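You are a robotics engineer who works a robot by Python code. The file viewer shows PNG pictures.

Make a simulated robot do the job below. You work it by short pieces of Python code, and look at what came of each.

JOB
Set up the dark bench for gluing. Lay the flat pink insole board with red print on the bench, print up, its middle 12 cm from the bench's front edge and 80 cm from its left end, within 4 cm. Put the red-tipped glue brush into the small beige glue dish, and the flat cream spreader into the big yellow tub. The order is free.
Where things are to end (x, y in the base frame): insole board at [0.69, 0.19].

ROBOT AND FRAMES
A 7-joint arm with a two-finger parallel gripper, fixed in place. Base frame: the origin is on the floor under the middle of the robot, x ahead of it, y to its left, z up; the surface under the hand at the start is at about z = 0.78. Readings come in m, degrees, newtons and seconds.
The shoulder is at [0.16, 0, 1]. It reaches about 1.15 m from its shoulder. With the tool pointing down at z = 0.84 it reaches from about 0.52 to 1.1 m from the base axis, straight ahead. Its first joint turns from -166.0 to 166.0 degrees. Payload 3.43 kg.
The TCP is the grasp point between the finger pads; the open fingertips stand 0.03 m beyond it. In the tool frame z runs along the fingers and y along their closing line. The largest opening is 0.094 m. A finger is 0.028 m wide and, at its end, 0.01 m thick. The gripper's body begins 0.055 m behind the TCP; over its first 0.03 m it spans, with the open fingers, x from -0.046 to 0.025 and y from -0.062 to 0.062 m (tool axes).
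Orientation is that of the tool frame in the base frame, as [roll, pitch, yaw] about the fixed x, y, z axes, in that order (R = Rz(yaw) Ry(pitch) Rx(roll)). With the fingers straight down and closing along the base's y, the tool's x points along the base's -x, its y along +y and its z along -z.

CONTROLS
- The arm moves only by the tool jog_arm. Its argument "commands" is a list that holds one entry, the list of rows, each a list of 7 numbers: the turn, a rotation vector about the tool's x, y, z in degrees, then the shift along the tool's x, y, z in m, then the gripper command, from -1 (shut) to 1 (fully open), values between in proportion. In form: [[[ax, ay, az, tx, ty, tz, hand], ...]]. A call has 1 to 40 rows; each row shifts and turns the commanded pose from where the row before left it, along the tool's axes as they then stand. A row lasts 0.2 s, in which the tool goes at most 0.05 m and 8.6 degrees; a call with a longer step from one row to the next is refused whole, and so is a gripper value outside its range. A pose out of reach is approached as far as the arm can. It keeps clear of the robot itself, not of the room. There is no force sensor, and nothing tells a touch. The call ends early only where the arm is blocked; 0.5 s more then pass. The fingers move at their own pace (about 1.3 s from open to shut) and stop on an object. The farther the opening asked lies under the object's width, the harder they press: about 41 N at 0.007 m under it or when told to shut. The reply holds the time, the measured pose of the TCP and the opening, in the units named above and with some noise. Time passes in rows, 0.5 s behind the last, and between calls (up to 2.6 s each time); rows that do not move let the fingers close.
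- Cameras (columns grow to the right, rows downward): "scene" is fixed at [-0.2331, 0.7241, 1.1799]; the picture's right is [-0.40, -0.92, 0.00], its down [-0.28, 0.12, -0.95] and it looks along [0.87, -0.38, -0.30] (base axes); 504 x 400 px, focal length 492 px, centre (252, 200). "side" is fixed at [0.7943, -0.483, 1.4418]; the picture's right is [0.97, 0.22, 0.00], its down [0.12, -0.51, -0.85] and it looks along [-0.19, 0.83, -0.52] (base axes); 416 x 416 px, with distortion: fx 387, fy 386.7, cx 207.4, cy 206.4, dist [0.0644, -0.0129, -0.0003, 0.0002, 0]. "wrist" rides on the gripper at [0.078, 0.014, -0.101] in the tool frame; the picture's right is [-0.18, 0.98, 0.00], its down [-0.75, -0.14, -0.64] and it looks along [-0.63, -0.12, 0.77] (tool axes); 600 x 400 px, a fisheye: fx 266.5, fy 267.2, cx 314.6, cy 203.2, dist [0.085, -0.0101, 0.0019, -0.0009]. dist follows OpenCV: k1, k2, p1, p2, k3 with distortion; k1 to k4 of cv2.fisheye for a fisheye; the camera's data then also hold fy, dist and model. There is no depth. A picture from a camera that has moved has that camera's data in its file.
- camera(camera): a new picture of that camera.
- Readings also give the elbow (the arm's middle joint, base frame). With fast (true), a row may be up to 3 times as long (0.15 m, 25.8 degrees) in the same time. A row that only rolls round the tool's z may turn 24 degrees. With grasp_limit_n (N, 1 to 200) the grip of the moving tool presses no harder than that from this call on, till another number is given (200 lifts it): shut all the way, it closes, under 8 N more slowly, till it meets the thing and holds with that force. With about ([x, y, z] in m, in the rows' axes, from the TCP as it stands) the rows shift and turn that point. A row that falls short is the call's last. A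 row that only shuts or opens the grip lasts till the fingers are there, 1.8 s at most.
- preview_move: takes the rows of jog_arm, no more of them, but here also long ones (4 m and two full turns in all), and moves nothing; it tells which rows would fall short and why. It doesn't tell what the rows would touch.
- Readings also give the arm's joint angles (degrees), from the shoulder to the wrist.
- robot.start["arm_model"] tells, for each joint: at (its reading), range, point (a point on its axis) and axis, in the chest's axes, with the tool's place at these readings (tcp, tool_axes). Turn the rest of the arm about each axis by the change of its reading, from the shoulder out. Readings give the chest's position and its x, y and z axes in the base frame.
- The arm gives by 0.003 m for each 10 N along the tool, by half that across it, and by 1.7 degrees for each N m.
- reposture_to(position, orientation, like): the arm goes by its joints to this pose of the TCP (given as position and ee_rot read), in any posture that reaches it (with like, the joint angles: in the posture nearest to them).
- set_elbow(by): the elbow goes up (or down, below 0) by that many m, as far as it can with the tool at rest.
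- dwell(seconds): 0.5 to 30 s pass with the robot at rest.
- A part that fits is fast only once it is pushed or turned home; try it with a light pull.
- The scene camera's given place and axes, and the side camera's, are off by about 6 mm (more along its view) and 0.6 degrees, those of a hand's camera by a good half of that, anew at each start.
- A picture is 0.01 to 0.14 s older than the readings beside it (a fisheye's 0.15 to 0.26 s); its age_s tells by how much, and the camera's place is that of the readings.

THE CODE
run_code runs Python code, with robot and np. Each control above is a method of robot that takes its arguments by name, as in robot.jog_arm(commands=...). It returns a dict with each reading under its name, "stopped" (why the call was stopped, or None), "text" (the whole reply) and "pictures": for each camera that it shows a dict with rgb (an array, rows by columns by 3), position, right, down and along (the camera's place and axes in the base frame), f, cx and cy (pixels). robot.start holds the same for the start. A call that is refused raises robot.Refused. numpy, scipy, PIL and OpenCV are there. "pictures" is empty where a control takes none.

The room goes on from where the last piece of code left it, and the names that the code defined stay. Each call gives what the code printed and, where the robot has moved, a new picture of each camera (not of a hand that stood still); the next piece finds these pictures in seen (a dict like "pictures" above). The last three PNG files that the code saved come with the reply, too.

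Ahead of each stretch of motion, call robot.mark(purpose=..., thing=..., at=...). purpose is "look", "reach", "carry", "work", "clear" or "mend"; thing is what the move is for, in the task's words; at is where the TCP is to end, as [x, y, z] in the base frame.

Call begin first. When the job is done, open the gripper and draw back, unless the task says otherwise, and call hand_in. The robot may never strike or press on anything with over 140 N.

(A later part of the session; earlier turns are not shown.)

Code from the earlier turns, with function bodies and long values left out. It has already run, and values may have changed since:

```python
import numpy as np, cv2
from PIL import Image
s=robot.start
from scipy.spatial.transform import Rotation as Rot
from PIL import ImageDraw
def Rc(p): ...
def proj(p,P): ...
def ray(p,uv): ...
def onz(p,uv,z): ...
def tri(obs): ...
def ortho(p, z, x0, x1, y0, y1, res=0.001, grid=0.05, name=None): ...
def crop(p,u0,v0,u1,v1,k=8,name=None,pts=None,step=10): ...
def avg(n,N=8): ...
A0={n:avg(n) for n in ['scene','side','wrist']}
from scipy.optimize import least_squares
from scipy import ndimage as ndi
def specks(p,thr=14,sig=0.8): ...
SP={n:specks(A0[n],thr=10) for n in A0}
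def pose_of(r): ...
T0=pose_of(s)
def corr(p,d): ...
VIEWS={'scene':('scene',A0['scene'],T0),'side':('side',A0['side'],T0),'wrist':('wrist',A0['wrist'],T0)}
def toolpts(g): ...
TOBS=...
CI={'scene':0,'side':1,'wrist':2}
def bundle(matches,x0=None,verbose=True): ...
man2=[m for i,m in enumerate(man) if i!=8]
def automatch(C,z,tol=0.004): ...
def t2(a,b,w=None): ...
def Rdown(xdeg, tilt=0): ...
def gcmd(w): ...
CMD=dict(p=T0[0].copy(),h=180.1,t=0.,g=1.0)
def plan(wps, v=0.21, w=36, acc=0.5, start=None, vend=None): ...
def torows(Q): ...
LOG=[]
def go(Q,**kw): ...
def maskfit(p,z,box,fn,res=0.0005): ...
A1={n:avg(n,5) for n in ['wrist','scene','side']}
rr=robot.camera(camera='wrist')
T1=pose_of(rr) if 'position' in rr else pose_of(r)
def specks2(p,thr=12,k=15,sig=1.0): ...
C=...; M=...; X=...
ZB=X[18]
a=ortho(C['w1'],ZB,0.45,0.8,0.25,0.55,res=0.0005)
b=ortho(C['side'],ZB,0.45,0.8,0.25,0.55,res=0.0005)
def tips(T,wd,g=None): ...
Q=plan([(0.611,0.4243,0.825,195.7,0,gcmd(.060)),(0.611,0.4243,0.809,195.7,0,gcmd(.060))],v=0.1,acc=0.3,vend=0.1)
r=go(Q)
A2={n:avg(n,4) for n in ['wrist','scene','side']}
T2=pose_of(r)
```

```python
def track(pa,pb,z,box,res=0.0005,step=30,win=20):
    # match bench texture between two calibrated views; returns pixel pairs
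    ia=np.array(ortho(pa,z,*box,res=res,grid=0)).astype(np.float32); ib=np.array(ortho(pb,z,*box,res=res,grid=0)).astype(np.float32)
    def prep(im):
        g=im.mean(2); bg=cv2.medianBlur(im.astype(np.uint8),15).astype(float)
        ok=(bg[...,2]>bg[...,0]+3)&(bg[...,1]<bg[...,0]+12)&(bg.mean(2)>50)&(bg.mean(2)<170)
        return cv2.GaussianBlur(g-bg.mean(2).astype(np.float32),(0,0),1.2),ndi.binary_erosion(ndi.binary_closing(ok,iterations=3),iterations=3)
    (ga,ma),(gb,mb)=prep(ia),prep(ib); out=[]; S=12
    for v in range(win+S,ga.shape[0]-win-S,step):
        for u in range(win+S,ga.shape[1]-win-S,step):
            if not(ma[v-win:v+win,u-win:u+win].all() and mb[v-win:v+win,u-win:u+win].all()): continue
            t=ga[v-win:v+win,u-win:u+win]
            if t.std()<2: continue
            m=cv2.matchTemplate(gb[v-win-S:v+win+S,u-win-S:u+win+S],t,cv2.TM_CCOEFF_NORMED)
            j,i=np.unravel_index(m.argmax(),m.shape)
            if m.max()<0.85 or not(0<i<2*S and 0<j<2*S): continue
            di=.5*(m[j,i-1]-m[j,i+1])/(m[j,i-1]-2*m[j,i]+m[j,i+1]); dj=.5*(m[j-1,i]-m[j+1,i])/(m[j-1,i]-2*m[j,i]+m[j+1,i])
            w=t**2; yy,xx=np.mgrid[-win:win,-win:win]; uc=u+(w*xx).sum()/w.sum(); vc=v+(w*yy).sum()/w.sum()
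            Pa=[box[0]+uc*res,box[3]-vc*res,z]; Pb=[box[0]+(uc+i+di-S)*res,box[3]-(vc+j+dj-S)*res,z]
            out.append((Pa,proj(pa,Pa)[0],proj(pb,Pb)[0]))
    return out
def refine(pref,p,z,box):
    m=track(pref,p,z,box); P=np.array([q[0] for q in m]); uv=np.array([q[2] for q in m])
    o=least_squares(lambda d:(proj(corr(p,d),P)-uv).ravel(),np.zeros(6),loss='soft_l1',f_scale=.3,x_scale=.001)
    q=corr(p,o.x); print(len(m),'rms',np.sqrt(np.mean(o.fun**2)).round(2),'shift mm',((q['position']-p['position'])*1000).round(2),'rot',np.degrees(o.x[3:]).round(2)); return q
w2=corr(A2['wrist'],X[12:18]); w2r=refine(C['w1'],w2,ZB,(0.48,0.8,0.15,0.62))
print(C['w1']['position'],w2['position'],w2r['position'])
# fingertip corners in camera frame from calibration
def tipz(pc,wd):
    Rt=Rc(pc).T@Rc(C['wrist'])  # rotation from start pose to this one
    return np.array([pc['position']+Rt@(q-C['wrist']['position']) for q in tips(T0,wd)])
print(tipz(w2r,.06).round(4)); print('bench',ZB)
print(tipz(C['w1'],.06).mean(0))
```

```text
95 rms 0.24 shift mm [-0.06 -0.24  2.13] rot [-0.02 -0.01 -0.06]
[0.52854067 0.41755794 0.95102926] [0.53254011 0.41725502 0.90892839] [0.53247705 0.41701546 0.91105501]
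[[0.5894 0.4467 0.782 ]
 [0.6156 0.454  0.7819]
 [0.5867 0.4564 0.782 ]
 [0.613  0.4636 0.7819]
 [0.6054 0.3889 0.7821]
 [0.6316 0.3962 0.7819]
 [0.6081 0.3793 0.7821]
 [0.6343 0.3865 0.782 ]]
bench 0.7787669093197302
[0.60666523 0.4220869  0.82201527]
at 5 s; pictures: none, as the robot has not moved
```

```python
# tool-frame camera (nominal), from the start picture
def camrel(p,T): return T[1].T@(p['position']-T[0]), Rc(p)@T[1]
Tn=(np.array([.2375,.5623,1.0672]),Rdown(180.0))
cp_t=np.array([0.078,0.014,-0.101]); cR_t=Rc(A0['wrist'])@T0[1]
U,_,Vt=np.linalg.svd(cR_t); cR_t=U@Vt; print(cR_t.round(3),camrel(A0['wrist'],T0)[0],camrel(A1['wrist'],T1)[0],camrel(A2['wrist'],T2)[0])
def wristcam(p,T,d):
    q=dict(p); q['position']=T[0]+T[1]@cp_t; q['right'],q['down'],q['along']=cR_t@T[1].T
    return corr(q,d)
def Tfromcam(p):
    R=Rc(p).T@cR_t; U,_,Vt=np.linalg.svd(R); R=U@Vt
    return p['position']-R@cp_t,R
m12=track(C['w1'],w2r,ZB,(0.48,0.8,0.15,0.62))
MM=M+man2[:6]+man2[7:]+[dict(w1=a,w2=b) for _,a,b in m12]
POSE={'wrist':Tfromcam(A0['wrist']),'w1':Tfromcam(A1['wrist']),'w2':Tfromcam(A2['wrist'])}; PIC={'wrist':A0['wrist'],'w1':A1['wrist'],'w2':A2['wrist']}
print({k:v[0].round(4) for k,v in POSE.items()})
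TO=[(v,'wrist',k,uv,sg) for v,k,uv,sg in TOBS]
TO+=[('w2','w2','min6',(251.0,152.7),.6),('w2','w2','mif6',(264.2,190.5),1),('w2','w2','pin6',(362.3,133.2),.6),
('scene','w1','s1',(204.6,193),.4),('scene','w1','s2',(212.8,191.1),.4),('scene','w1','s3',(231.7,186.9),.4),('scene','w1','s4',(239.4,185.2),.4),
('scene','w1','min6',(232.4,230.4),.5),('scene','w1','mif6',(224.6,226.8),.6),
('scene','w2','min6',(232,249),.5),('scene','w2','mif6',(224.6,245),.6),('scene','w2','pin6',(206.6,257.5),.6),
('side','w2','mon6',(214,242.1),.6),('side','w2','mof6',(223.7,241.9),.6)]
def tp2(g):
    t=toolpts(g); w=g[0]; tz=g[5]
    t.update(min6=(w,-.03,tz),mif6=(-w,-.03,tz),pin6=(w,.03,tz),mon6=(w,-.039,tz),mof6=(-w,-.039,tz)); return t
def bundle2(MM,x0):
    keys=list(POSE); n0=25+6*len(keys)
    def st(x):
        Ts={k:(POSE[k][0]+x[25+6*i:28+6*i],Rot.from_rotvec(x[28+6*i:31+6*i]).as_matrix()@POSE[k][1]) for i,k in enumerate(keys)}
        Cs={k:wristcam(PIC[k],Ts[k],x[12:18]) for k in keys}
        Cs['scene']=corr(A0['scene'],x[:6]); Cs['side']=corr(A0['side'],x[6:12]); return Ts,Cs
    IDX={v:[i for i,m in enumerate(MM) if v in m] for v in keys+['scene','side']}
    UV={v:np.array([MM[i][v] for i in IDX[v]]) for v in IDX}
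    def res(x):
        Ts,Cs=st(x); r=[]; z=x[18]
        for i,sc in enumerate([1,1,.55]):
            r+=list(x[6*i:6*i+3]/(np.array([.004,.004,.007])*sc))+list(x[6*i+3:6*i+6]/(np.radians(.45)*sc))
        r+=[(z-.78)/.01,(x[19]-.013)/.002,(x[24]-.03)/.0005]
        for i in range(len(keys)): r+=list(x[25+6*i:28+6*i]/.001)+list(x[28+6*i:31+6*i]/np.radians(.12))
        tp=tp2(x[19:25])
        for v,pk,k,uv,sg in TO:
            T=Ts[pk]; r+=list((proj(Cs[v],T[0]+T[1]@np.array(tp[k]))[0]-uv)/sg)
        XY=x[n0:].reshape(-1,2)
        for v in IDX:
            if IDX[v]: r+=list(((proj(Cs[v],np.c_[XY[IDX[v]],np.full(len(IDX[v]),z)])-UV[v])/.45).ravel())
        return np.array(r)
    xi=np.zeros(n0); xi[:25]=x0[:25]; Ts,Cs=st(xi)
    XY=[np.mean([onz(Cs[v],m[v],xi[18])[:2] for v in m],0) for m in MM]
    o=least_squares(res,np.r_[xi,np.ravel(XY)],loss='soft_l1',f_scale=1.5,x_scale=0.003,max_nfev=25)
    x=o.x; cov=np.linalg.inv(o.jac.T@o.jac); Ts,Cs=st(x)
    for n,i in CI.items(): print(n,(x[6*i:6*i+3]*1000).round(1),np.degrees(x[6*i+3:6*i+6]).round(2))
    print('z',x[18].round(4),np.sqrt(cov[18,18]).round(4),'g',x[19:25].round(4),'rms',np.sqrt(np.mean(o.fun**2)).round(2))
    for i,k in enumerate(keys):
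        J=np.zeros(len(x)); J[27+6*i]=1; J[18]=-1; J[24]=-1
        print(k,Ts[k][0].round(4),(x[25+6*i:28+6*i]*1000).round(1),np.degrees(x[28+6*i:31+6*i]).round(2),'gap mm',round((Ts[k][0][2]-x[24]-x[18])*1000,1),'+-',round(np.sqrt(J@cov@J)*1000,1))
    return x,Ts,Cs
X2,Ts,C2=bundle2(MM,X)
```

```text
[[-0.184  0.983 -0.001]
 [-0.753 -0.142 -0.643]
 [-0.632 -0.117  0.766]] [ 0.07617335  0.01533297 -0.1013    ] [ 0.07620821  0.01373367 -0.10155873] [ 0.07698824  0.01353753 -0.10105566]
{'wrist': array([0.2387, 0.5633, 1.0672]), 'w1': array([0.6082, 0.4239, 0.8523]), 'w2': array([0.6122, 0.4235, 0.8102])}
scene [ 0.9 -1.9  3.5] [ 0.52 -0.27  0.06]
side [-1.8  2.7  0.2] [ 0.09  0.12 -0.24]
wrist [ 2.4 -1.3  2.4] [ 0.01 -0.28  0.08]
z 0.7794 0.001 g [ 0.0135  0.0237 -0.0635  0.0215  0.0393  0.0299] rms 0.42
wrist [0.2398 0.5629 1.0661] [ 1.1 -0.4 -1.1] [-0.02 -0.03 -0.05] gap mm 256.7 +- 0.9
w1 [0.6078 0.4244 0.852 ] [-0.4  0.4 -0.3] [-0.02  0.01  0.05] gap mm 42.7 +- 0.5
w2 [0.6117 0.4237 0.8123] [-0.5  0.2  2.1] [0.02 0.01 0.02] gap mm 2.9 +- 0.4
at 5 s; pictures: none, as the robot has not moved
```

```python
pn=avg('wrist',3); print(pn['position'],pn['age_s'],A2['wrist']['position'],A2['wrist']['age_s'],seen['wrist']['position'])
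print(LOG[-2]['text']); print(LOG[-1]['text'])
pn2=wristcam(pn,Tfromcam(pn),X2[12:18]); q=refine(C2['w1'],pn2,X2[18],(0.48,0.8,0.15,0.62)); print(q['position'],C2['w2']['position'])
am=s['arm_model']
def fk(j):
    p=np.array(am['tcp']); R=np.array(am['tool_axes']).T
    for i in range(6,-1,-1):
        Ri=Rot.from_rotvec(np.array(am['axis'][i])/np.linalg.norm(am['axis'][i])*np.radians(j[i]-am['at'][i])).as_matrix(); c=np.array(am['point'][i])
        p=c+Ri@(p-c); R=Ri@R
    return p+np.array(s['chest position']),R
for L in LOG: print(fk(L['joint angles'])[0].round(4))
```

```text
[0.5338 0.4165 0.9116] 0.187 [0.5338 0.4165 0.9116] 0.187 [0.5338 0.4165 0.9116]
t: 3.9
position: [0.6066, 0.4238, 0.8519]
ee_rot: [-179.9, -0.2, -164.4]
grip_width: 0.06
joint angles: [-45.0, 34.4, -2.0, 108.7, 2.0, 37.1, 26.2]
elbow: [0.3854, 0.2241, 1.3863]
joints allow a turn about the tool's z of: [200.0, -250.0]
chest position: [0.1611, 0.0004, 0.998]
chest axes: [[1.0, 0.0003, -0.0006], [-0.0003, 1.0, -0.0001], [0.0006, 0.0001, 1.0]]
t: 5.3
position: [0.6113, 0.4239, 0.8103]
ee_rot: [-179.9, -0.2, -164.4]
grip_width: 0.06
joint angles: [-44.5, 38.3, -1.7, 108.7, 2.1, 33.2, 25.8]
elbow: [0.4058, 0.2379, 1.3689]
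joints allow a turn about the tool's z of: [200.0, -250.0]
chest position: [0.1611, 0.0004, 0.998]
chest axes: [[1.0, 0.0003, -0.0006], [-0.0003, 1.0, -0.0001], [0.0006, 0.0001, 1.0]]
91 rms 0.4 shift mm [-0.48  0.07  2.17] rot [-0.04 -0.05 -0.01]
[0.53370757 0.41899797 0.91106898] [0.53366757 0.4190705  0.91100174]
[0.6072 0.4241 0.8542]
[0.611  0.4239 0.8121]
at 5 s; pictures: none, as the robot has not moved
```

```python
def step(*wps):
    c=CMD; return np.array([[*c['p'],c['h'],c['t'],c['g']]]+[list(q) for q in wps],float)
robot.mark(purpose='reach',thing='flat cream spreader',at=[0.611,0.4243,0.809])
g=CMD['g']
r=go(step((0.611,0.4243,0.807,195.7,0,g),(0.611,0.4243,0.807,195.7,0,-1)),grasp_limit_n=25)
print(r['text']); print(fk(r['joint angles'])[0])
A3={n:avg(n,3) for n in ['wrist']}
pn=A3['wrist']; q=refine(C2['w1'],wristcam(pn,Tfromcam(pn),X2[12:18]),X2[18],(0.48,0.8,0.15,0.62)); print(q['position'],C2['w2']['position'])
crop(pn,220,90,410,250,7,'a.png')
```

```text
rows 2 stopped None pos [0.6109 0.4236 0.8103] err mm [-0.1 -0.7  3.3] rot err [-0.  -0.  -0.2] grip 0.0332 joints [-44.7, 38.3, -1.9, 108.8, 2.1, 32.9, 26.0]
t: 6.8
position: [0.6109, 0.4236, 0.8103]
ee_rot: [-180.0, 0.0, -164.5]
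grip_width: 0.0332
joint angles: [-44.7, 38.3, -1.9, 108.8, 2.1, 32.9, 26.0]
elbow: [0.4024, 0.2373, 1.365]
joints allow a turn about the tool's z of: [200.0, -250.0]
chest position: [0.161, 0.0003, 0.9981]
chest axes: [[1.0, 0.0002, -0.0005], [-0.0002, 1.0, 0.0], [0.0005, 0.0, 1.0]]
[0.61106638 0.42399482 0.81165151]
97 rms 0.27 shift mm [ 0.79 -0.06 -0.65] rot [ 0.11  0.03 -0.07]
[0.53318212 0.41877753 0.90825855] [0.53366757 0.4190705  0.91100174]
at 7 s; pictures: scene, wrist, side, a.png
```

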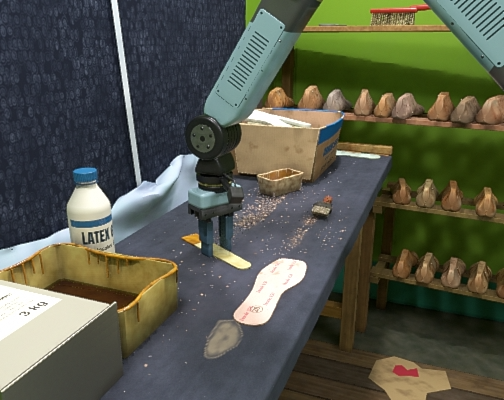

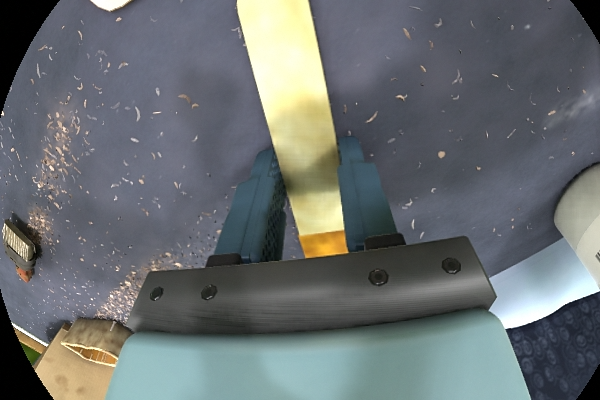

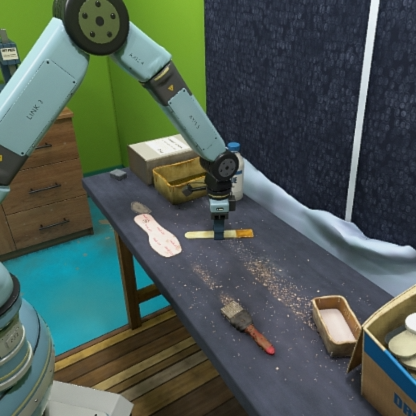

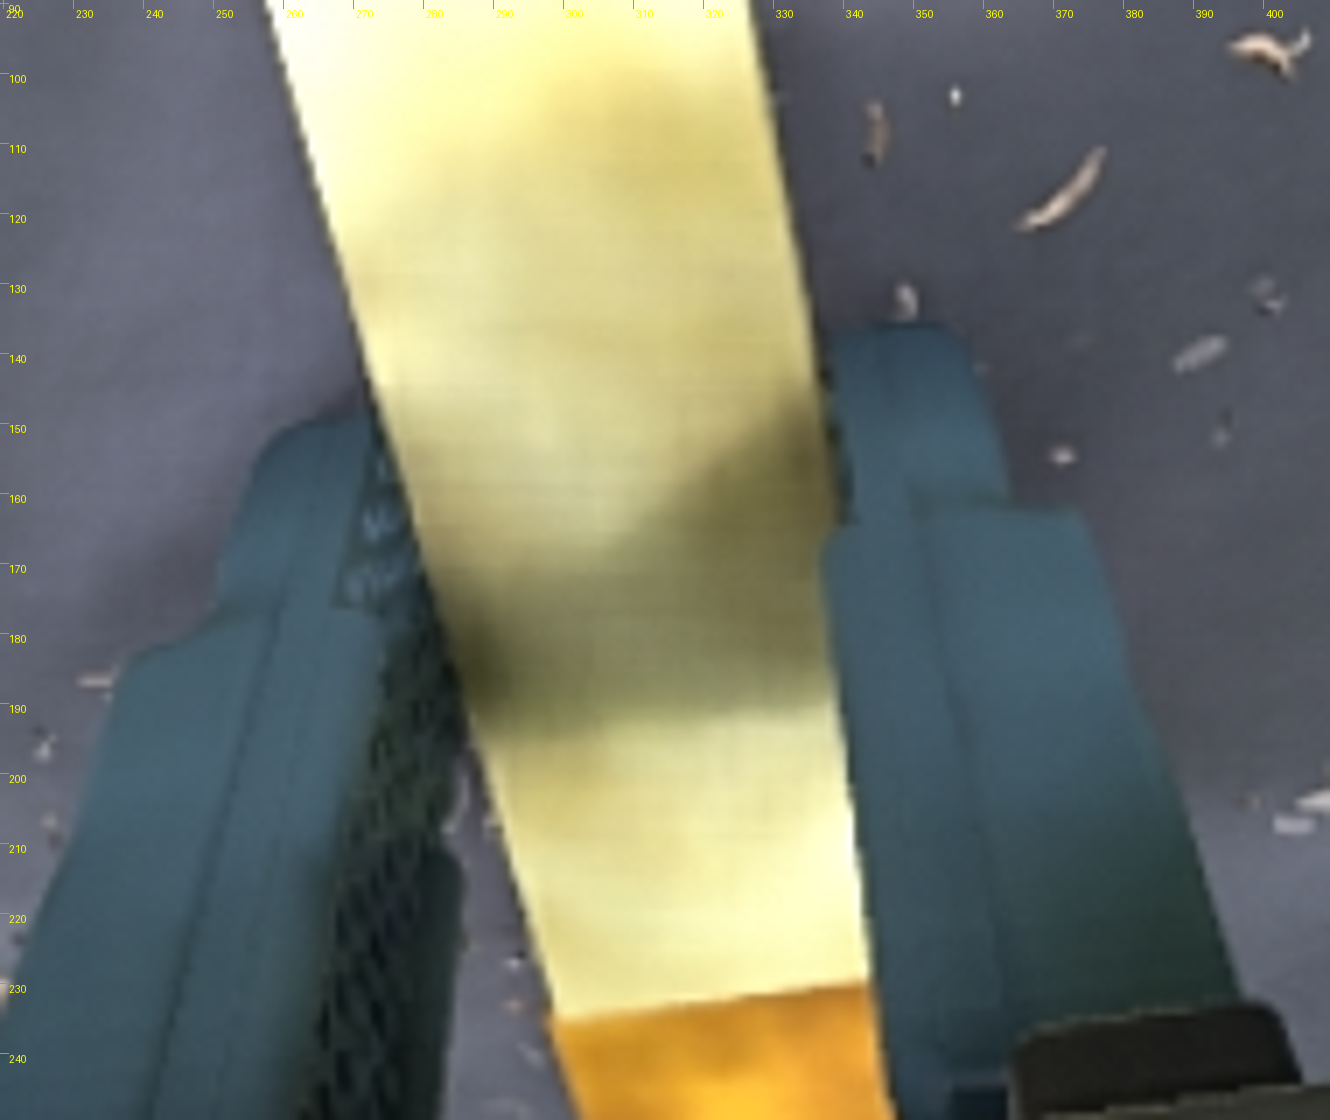

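```python
Q=plan([(0.607,0.427,0.845,196,0,-1),(0.545,0.475,0.912,204,0,-1),(0.468,0.59,0.928,219,0,-1),(0.455,0.678,0.908,225,0,-1)],v=0.18,acc=0.35)
for q in Q:
    a=np.radians(q[3]); d=-np.array([np.cos(a),np.sin(a)]); pts=q[:2]+np.outer(np.linspace(-.1,.102,21),d)
    print(q[:4].round(3),'bottle gap',(np.linalg.norm(pts-[.609,.652],axis=1).min()-.02-.035).round(3))
print(robot.preview_move(commands=[torows(Q)])['text'])
robot.mark(purpose='carry',thing='flat cream spreader',at=[0.457,0.680,0.84])
r=go(Q)
A4={n:avg(n,4) for n in ['wrist','scene','side']}
Image.fromarray(A4['wrist']['rgb']).resize((1800,1200),Image.BICUBIC).save('a.png')
```

```text
[  0.611   0.424   0.807 195.7  ] bottle gap 0.165
[  0.611   0.424   0.815 195.716] bottle gap 0.165
[  0.608   0.426   0.837 195.889] bottle gap 0.162
[  0.597   0.434   0.867 197.096] bottle gap 0.15
[  0.576   0.449   0.892 199.726] bottle gap 0.125
[  0.552   0.469   0.909 203.001] bottle gap 0.093
[  0.528   0.494   0.917 206.81 ] bottle gap 0.058
[  0.505   0.521   0.923 210.76 ] bottle gap 0.026
[  0.485   0.55    0.926 214.659] bottle gap 0.004
[  0.47    0.582   0.928 218.276] bottle gap 0.004
[  0.462   0.617   0.925 221.22 ] bottle gap 0.022
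[  0.457   0.649   0.917 223.441] bottle gap 0.048
[  0.455   0.67    0.911 224.611] bottle gap 0.066
[  0.455   0.678   0.908 225.   ] bottle gap 0.072
every row is in reach
rows 13 stopped None pos [0.454  0.6774 0.909 ] err mm [-1.  -0.6  1. ] rot err [ 0.21 -0.07 -0.1 ] grip 0.0331 joints [-62.2, 41.1, 6.7, 86.0, -5.5, 53.0, 25.5]
at 10 s; pictures: scene, wrist, side, a.png
```

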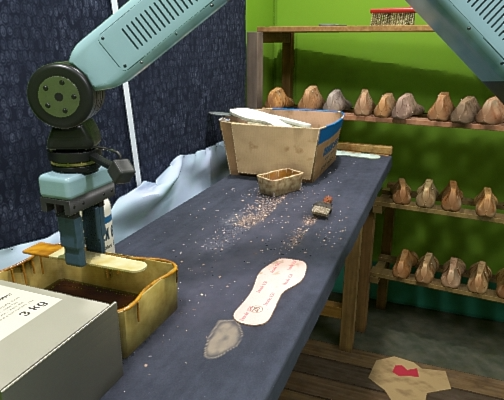

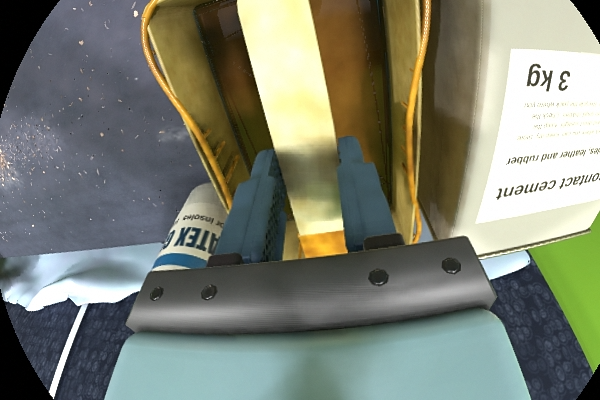

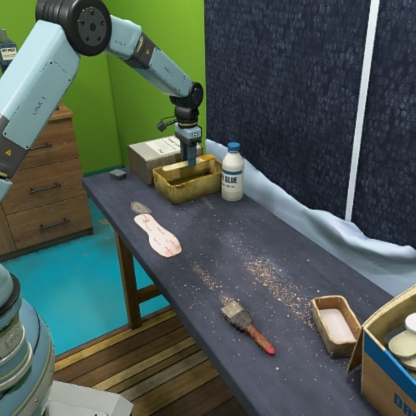

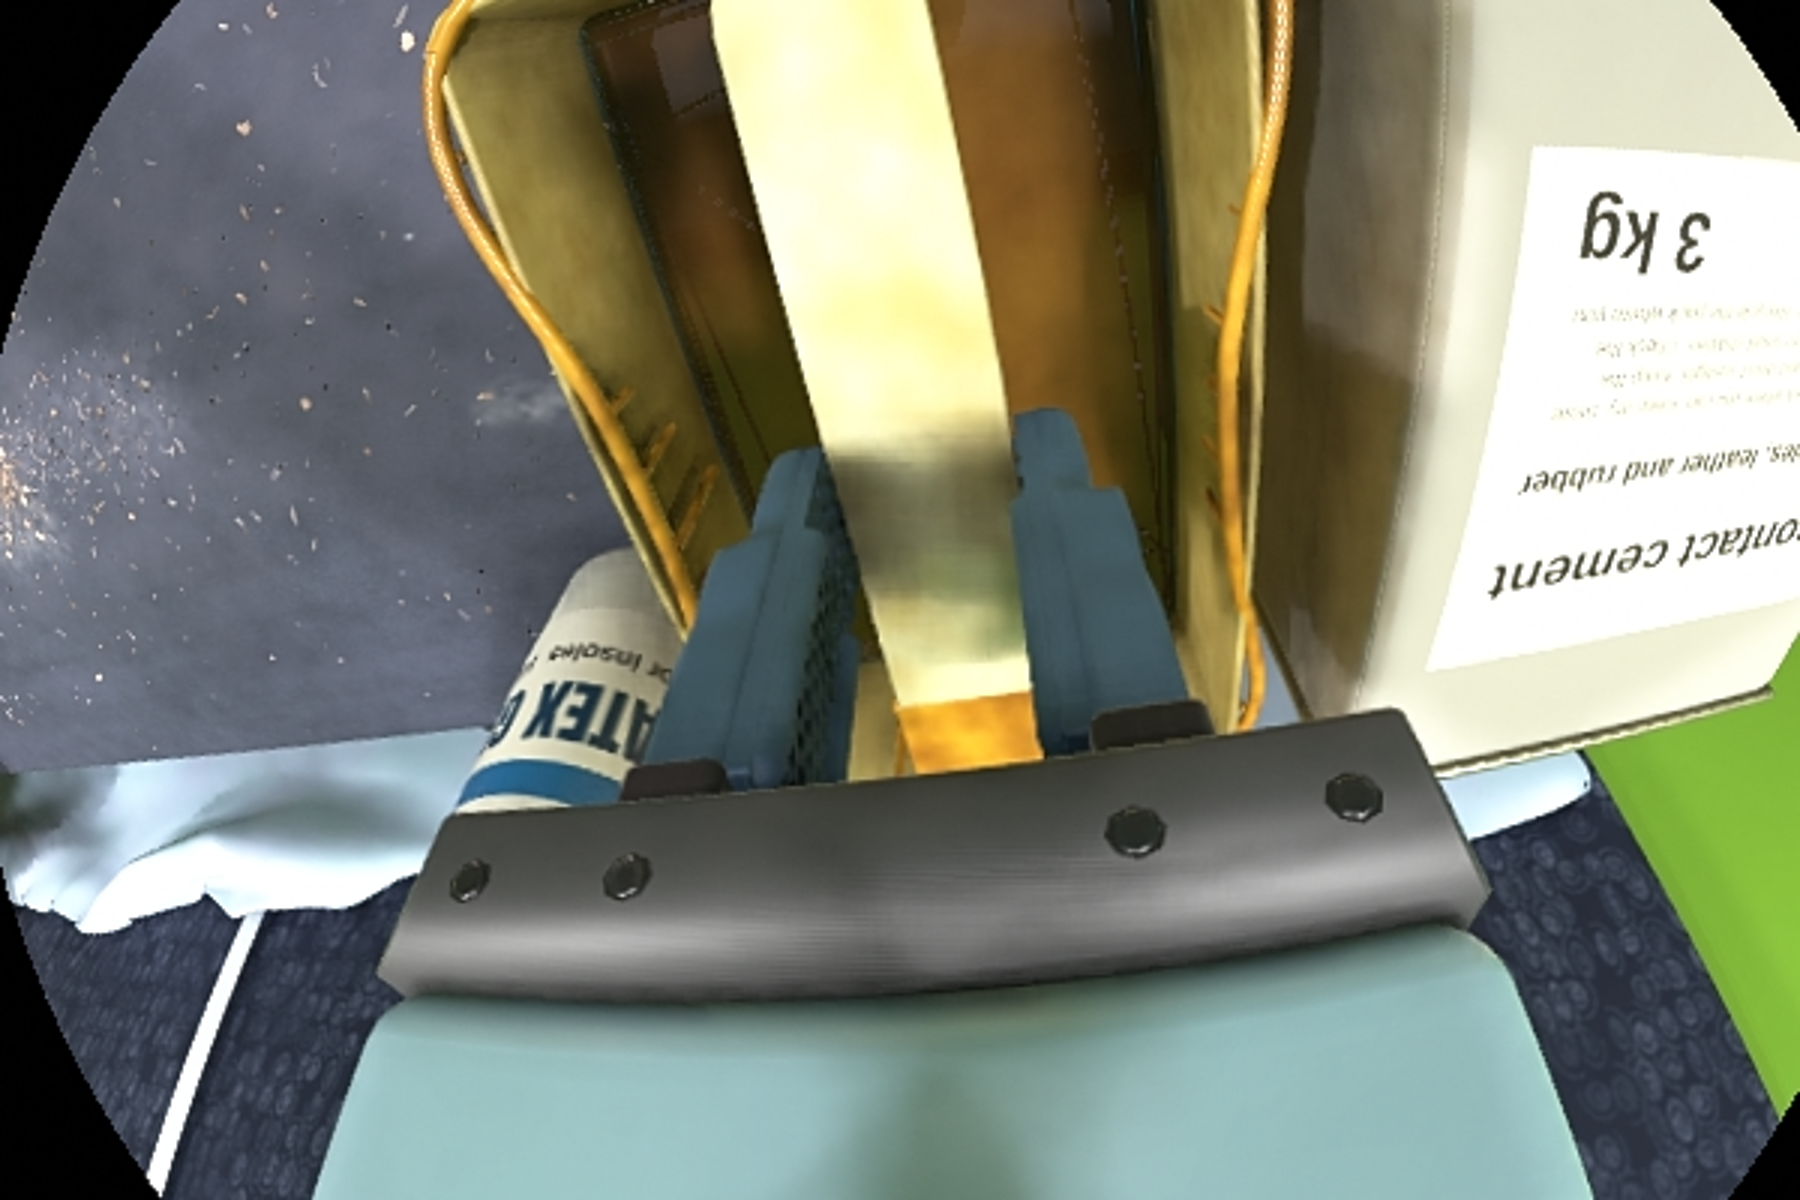

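```python
ZB=0.7797
C.update(C2)
def wc(p): return wristcam(p,Tfromcam(p),X2[12:18])
def fc(n,p): return corr(p,X2[6*CI[n]:6*CI[n]+6])
w4=wc(A4['wrist'])
a=crop(A0['side'],195,135,255,210,8); b=crop(A4['side'],195,135,255,210,8); Image.fromarray(np.hstack([a,b])).save('c.png')
def orthoR(p,z,c,ang,L,W,res=0.0005,grid=0.02):
    e=np.array([np.cos(np.radians(ang)),np.sin(np.radians(ang))]); n=np.array([-e[1],e[0]])
    a,b=np.meshgrid(np.arange(-L,L,res),np.arange(W,-W,-res)); P=np.array(c)+a[...,None]*e+b[...,None]*n
    uv=proj(p,np.c_[P.reshape(-1,2),np.full(a.size,z)]).astype(np.float32)
    im=Image.fromarray(cv2.remap(p['rgb'],uv[:,0].reshape(a.shape),uv[:,1].reshape(a.shape),cv2.INTER_CUBIC)); d=ImageDraw.Draw(im,'RGBA')
    for g in np.arange(-int(L/grid),int(L/grid)+1)*grid:
        u=(g+L)/res; d.line([(u,0),(u,im.height)],fill=(0,255,0,70)); d.text((u+2,2),f'{g*100:.0f}',fill=(255,0,255))
    for g in np.arange(-int(W/grid),int(W/grid)+1)*grid:
        v=(W-g)/res; d.line([(0,v),(im.width,v)],fill=(0,255,0,70)); d.text((2,v+2),f'{g*100:.0f}',fill=(255,0,255))
    return np.array(im)
cT=(0.455,0.678)
for z,nm in [(0.80,'a.png'),(0.855,'b.png')]:
    ims=[orthoR(p,z,cT,45,.16,.11) for p in (w4,C['wrist'],C['scene'],C['side'])]
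    Image.fromarray(np.vstack([np.hstack(ims[:2]),np.hstack(ims[2:])])).save(nm)
```

```text
at 10 s; pictures: c.png, a.png, b.png
```

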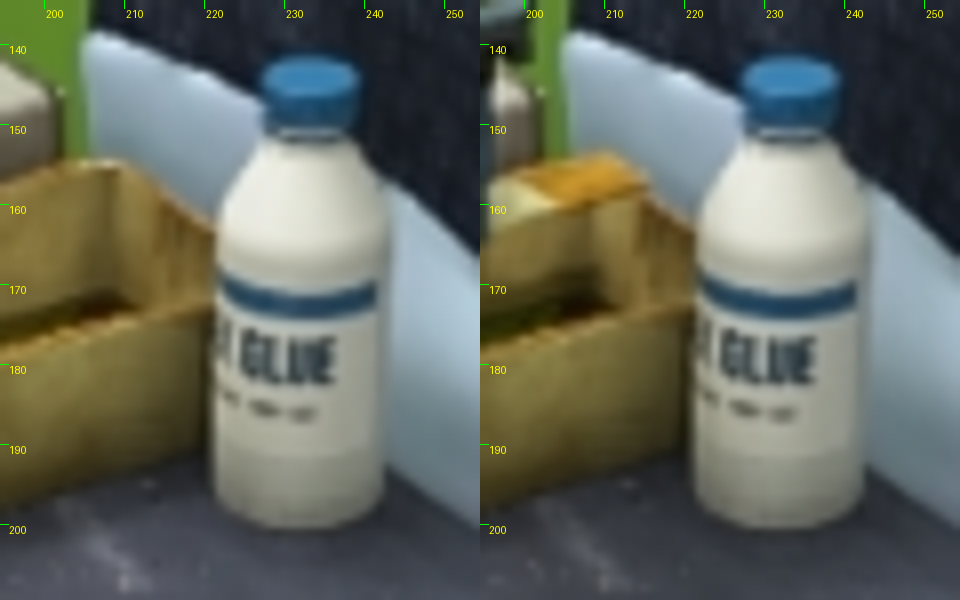

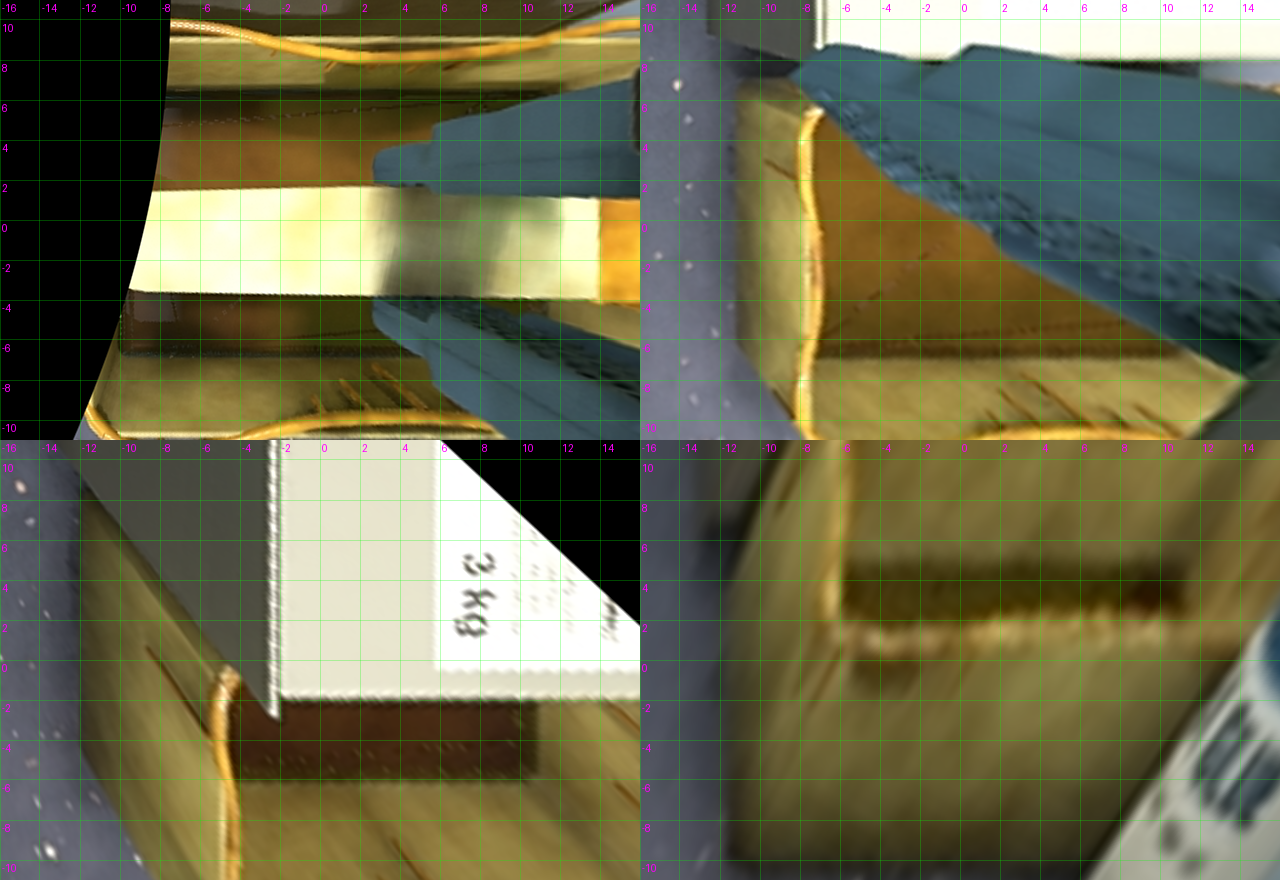

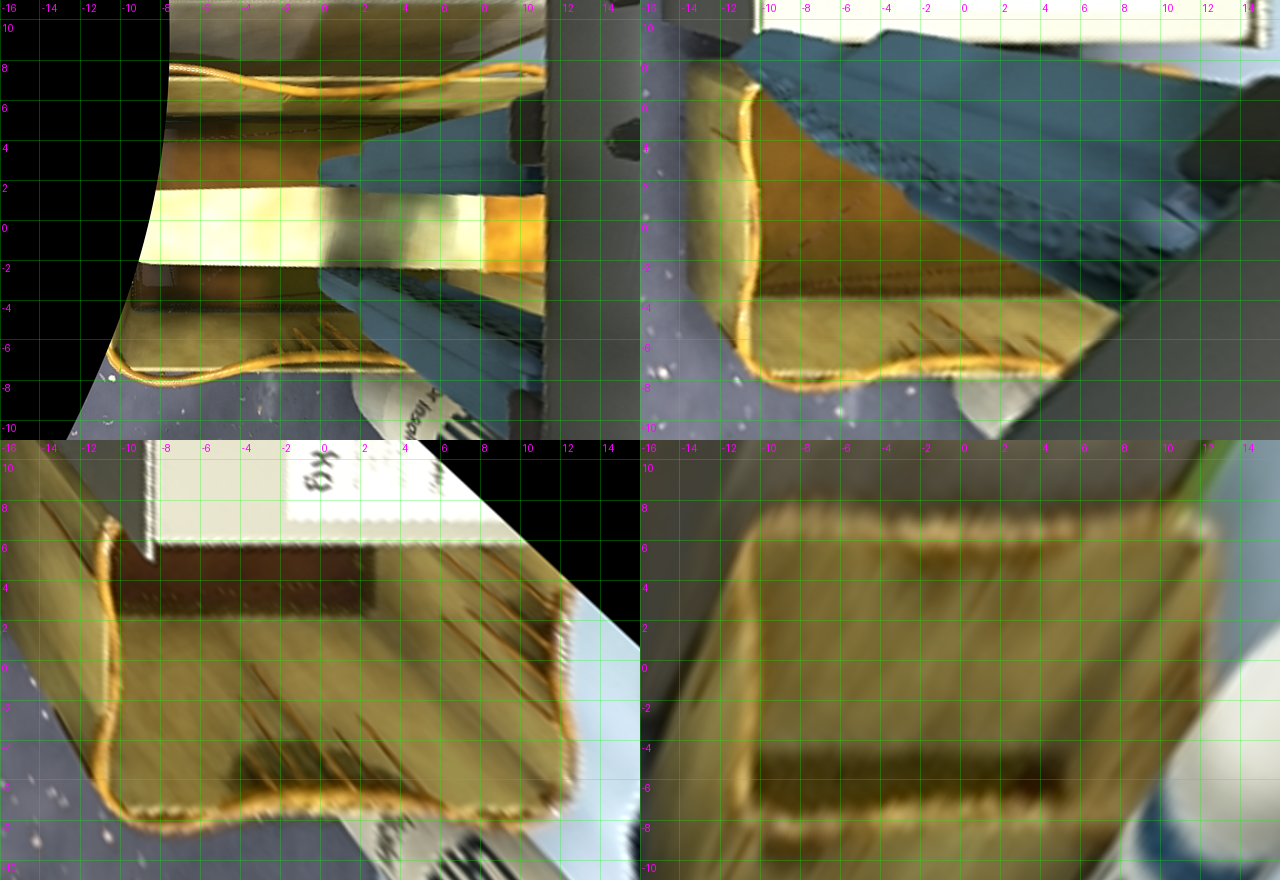

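```python
ims=[orthoR(fc(n,A4[n]),0.882,cT,45,.14,.05,res=0.00025,grid=0.01) for n in ('scene','side')]
Image.fromarray(np.vstack(ims)).save('a.png')
# hand clearance model: points on fingers, body, camera (tool frame)
def handpts(wd=0.06):
    P=[]
    for sy in (1,-1):
        for z in np.linspace(-.055,.03,7):
            for x in (-.014,.014):
                for o in (0,.01 if z>0.008 else .018): P.append((x,sy*(wd/2+o),z))
    for z in (-.055,-.07,-.085,-.115):
        for x in np.linspace(-.046,.025,4):
            for y in np.linspace(-.062,.062,7): P.append((x,y,z))
    for dx in (-.02,.02):
        for dy in (-.02,.02):
            for dz in (-.035,.01): P.append((.088+dx,.014+dy,-.101+dz))
    return np.array(P)
def bottlegap(Q):
    out=[]
    for q in Q:
        P=q[:3]+handpts((q[5]+1)*.047)@Rdown(q[3],q[4]).T
        out.append(np.hypot(np.maximum(np.linalg.norm(P[:,:2]-[.609,.652],axis=1)-.035,0),np.maximum(P[:,2]-.975,0)).min())
    return np.round(out,3)
Q1=plan([(0.4603,0.6805,0.885,225,0,-1),(0.4603,0.6805,0.826,225,0,-1)],v=0.12,acc=0.3,vend=0.12); print(bottlegap(Q1))
```

```text
[0.044 0.042 0.039 0.039 0.039 0.039 0.039 0.039]
at 10 s; pictures: a.png
```

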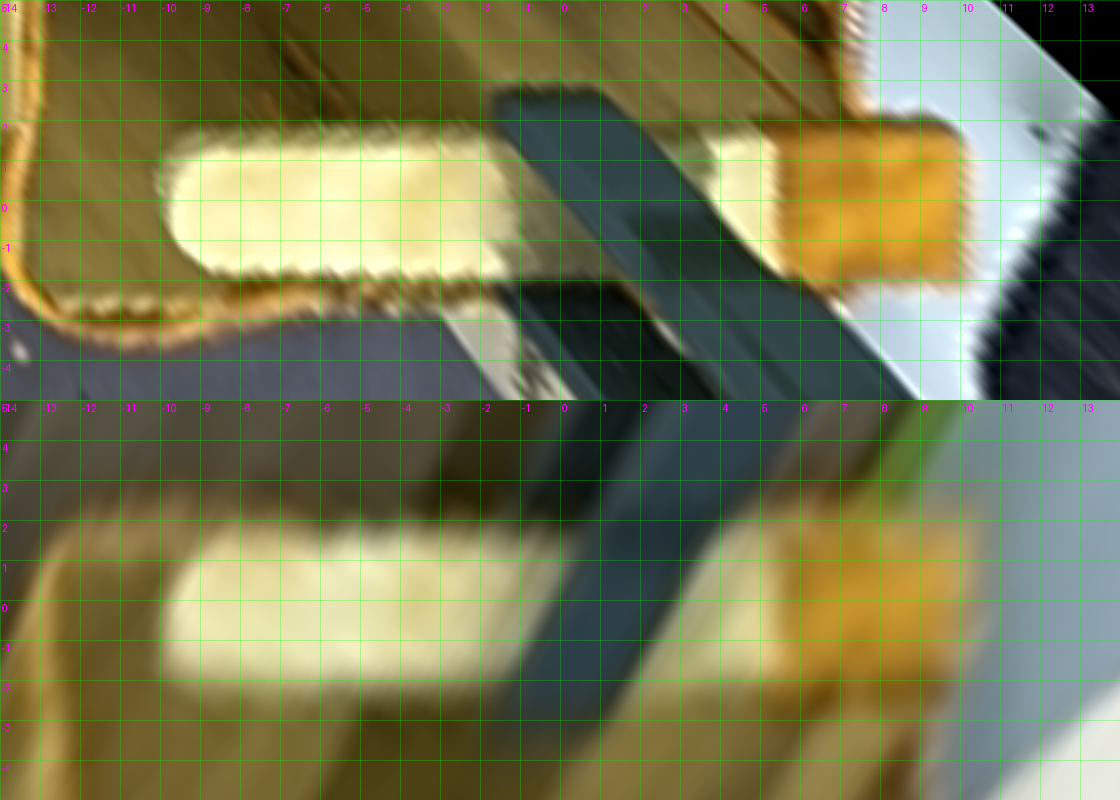

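```python
robot.mark(purpose='carry',thing='flat cream spreader',at=[0.4603,0.6819,0.826])
Q1=plan([(0.4603,0.6819,0.892,225,0,-1),(0.4603,0.6819,0.826,225,0,-1)],v=0.12,acc=0.3,vend=0.12)
r=go(Q1)
A5={n:avg(n,3) for n in ['wrist']}
Image.fromarray(A5['wrist']['rgb']).resize((1500,1000),Image.BICUBIC).save('a.png')
```

```text
rows 7 stopped None pos [0.4607 0.6818 0.828 ] err mm [ 0.4 -0.1  2. ] rot err [ 0.21 -0.07 -0.1 ] grip 0.0331 joints [-62.2, 47.3, 6.2, 86.5, -6.2, 46.4, 25.7]
at 12 s; pictures: scene, wrist, side, a.png
```

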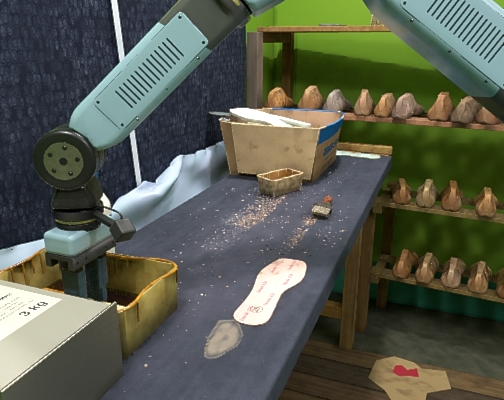

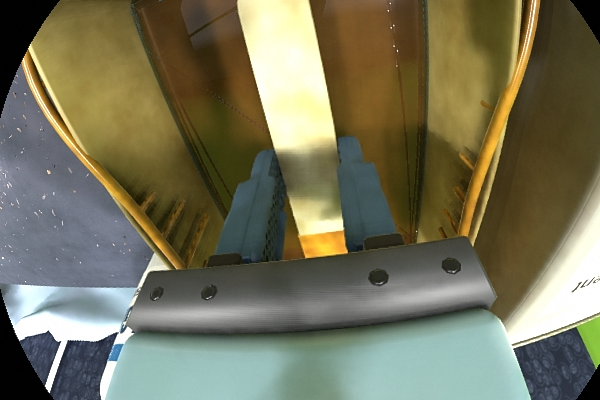

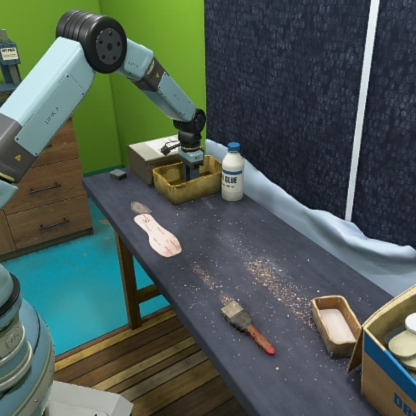

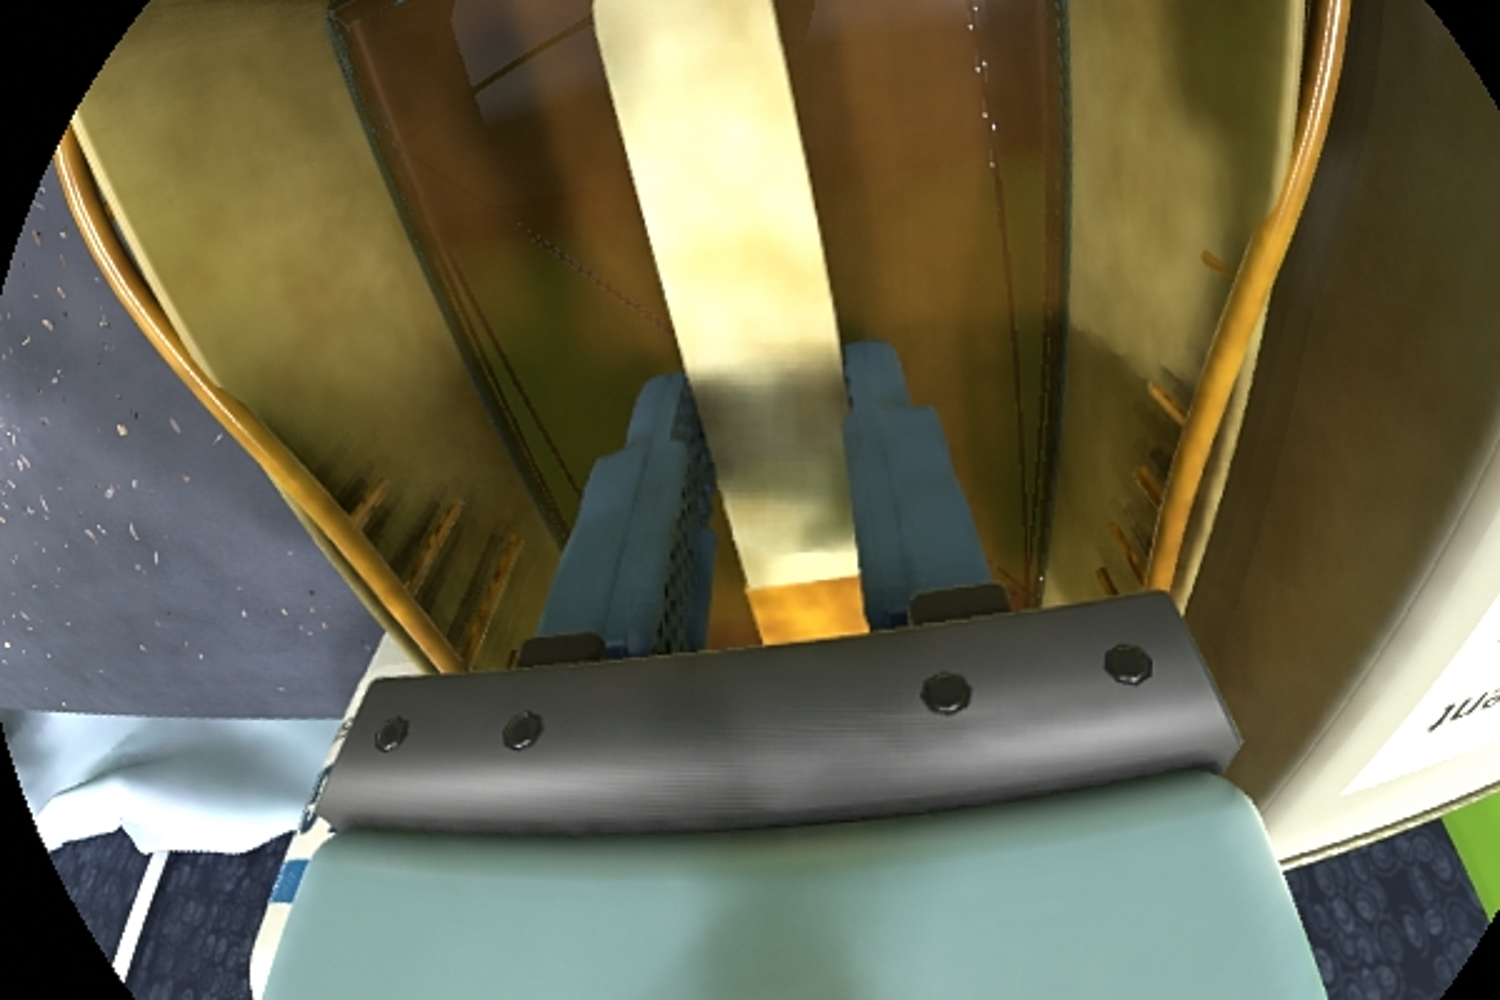

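```python
robot.mark(purpose='clear',thing='flat cream spreader',at=[0.458,0.672,0.915])
g=gcmd(0.050)
Qa=step((0.4603,0.6819,0.826,225,0,g))
st=dict(CMD); st['g']=g
Qb=plan([(0.4603,0.6815,0.875,225,0,g),(0.458,0.672,0.915,224,0,g)],v=0.18,acc=0.5,start=st)
r=go(np.vstack([Qa,Qb[1:]]))
A6={n:avg(n,3) for n in ['wrist']}
Image.fromarray(A6['wrist']['rgb']).resize((1500,1000),Image.BICUBIC).save('a.png')
```

```text
rows 6 stopped None pos [0.4596 0.6699 0.9152] err mm [ 1.6 -2.1  0.2] rot err [-0.14  0.14 -0.  ] grip 0.0504 joints [-62.4, 40.4, 5.5, 86.3, -4.3, 53.6, 25.2]
at 14 s; pictures: scene, wrist, side, a.png
```

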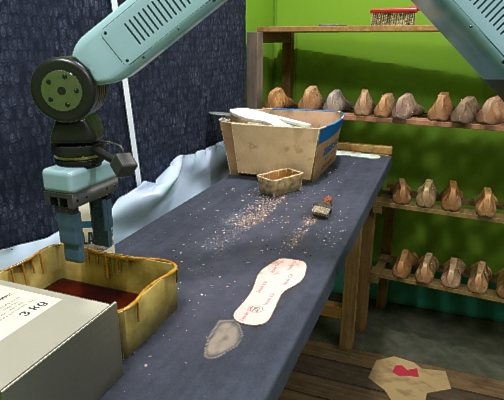

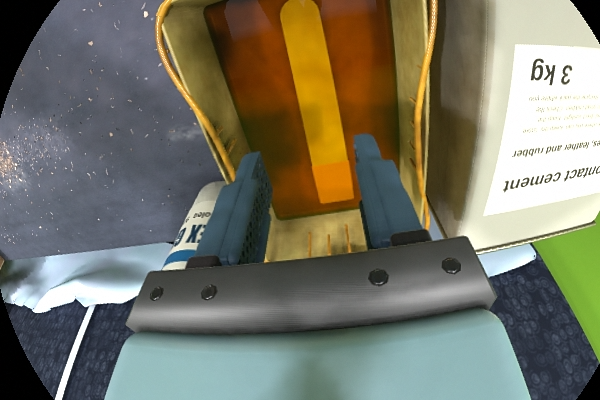

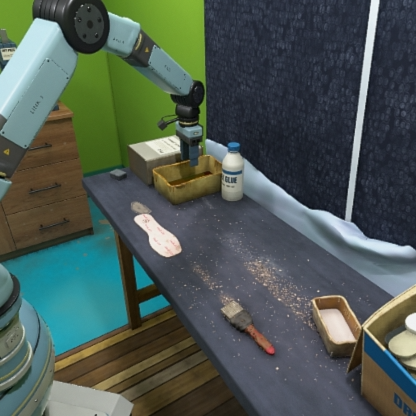

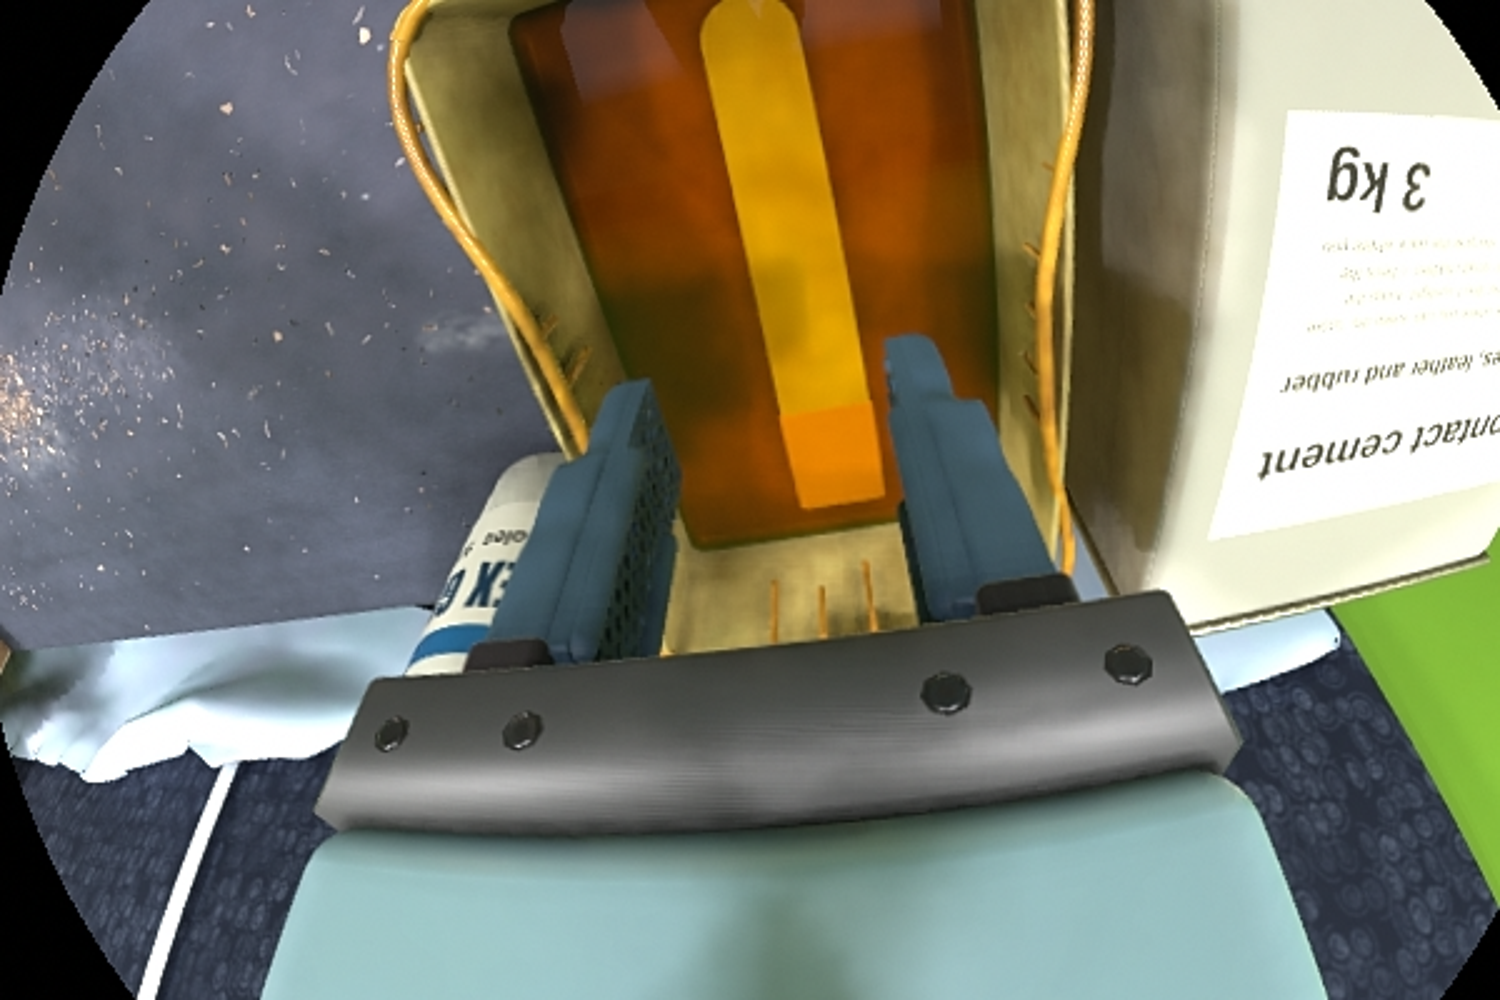

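```python
C0={n:fc(n,A0[n]) for n in ('scene','side')}
C.update(C0)
print('brush bristle corner near', t2((326.5,213.8),(220.3,308.8)))
print('brush bristle corner far', t2((311.3,210.3),(232,300.5)))
print('red tip', t2((328,198),(271,350)))
Image.fromarray(orthoR(C['side'],0.792,(0.742,0.092),-42,.1,.04,res=0.0002,grid=0.01)).save('a.png')
g=gcmd(.05)
Q=plan([(0.462,0.60,0.928,214,0,g),(0.56,0.38,0.935,180,0,g),(0.715,0.125,0.895,143,0,g),(0.750,0.084,0.858,138,0,g)],v=0.22,w=39)
print(Q[:,:4].round(3)); print(bottlegap(Q)); 
import io
print(robot.preview_move(commands=[torows(Q)])['text'])
```

```text
brush bristle corner near (array([0.6789, 0.1272, 0.7936]), [array([0.1, 0.1]), array([ 0.1, -0.1])])
brush bristle corner far (array([0.7011, 0.1542, 0.7984]), [array([0.4, 0.3]), array([ 0.4, -0.4])])
red tip (array([0.7975, 0.0482, 0.7868]), [array([-0.1, -0.1]), array([-0.1,  0.1])])
[[4.58000e-01 6.72000e-01 9.15000e-01 2.24000e+02]
 [4.58000e-01 6.61000e-01 9.17000e-01 2.22460e+02]
 [4.60000e-01 6.31000e-01 9.24000e-01 2.18371e+02]
 [4.63000e-01 5.89000e-01 9.29000e-01 2.12343e+02]
 [4.74000e-01 5.47000e-01 9.31000e-01 2.06087e+02]
 [4.90000e-01 5.08000e-01 9.33000e-01 1.99920e+02]
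 [5.10000e-01 4.70000e-01 9.34000e-01 1.93906e+02]
 [5.31000e-01 4.32000e-01 9.35000e-01 1.88029e+02]
 [5.52000e-01 3.95000e-01 9.35000e-01 1.82253e+02]
 [5.72000e-01 3.57000e-01 9.35000e-01 1.76544e+02]
 [5.92000e-01 3.19000e-01 9.33000e-01 1.70882e+02]
 [6.13000e-01 2.82000e-01 9.29000e-01 1.65308e+02]
 [6.35000e-01 2.45000e-01 9.24000e-01 1.59866e+02]
 [6.57000e-01 2.09000e-01 9.18000e-01 1.54607e+02]
 [6.80000e-01 1.74000e-01 9.10000e-01 1.49595e+02]
 [7.04000e-01 1.40000e-01 9.00000e-01 1.44922e+02]
 [7.28000e-01 1.09000e-01 8.84000e-01 1.40924e+02]
 [7.44000e-01 9.10000e-02 8.65000e-01 1.38771e+02]
 [7.50000e-01 8.40000e-02 8.58000e-01 1.38000e+02]]
[0.04  0.04  0.051 0.076 0.087 0.086 0.097 0.123 0.159 0.2   0.235 0.269
 0.306 0.334 0.36  0.389 0.418 0.436 0.443]
every row is in reach
at 14 s; pictures: scene, wrist, side, a.png
```

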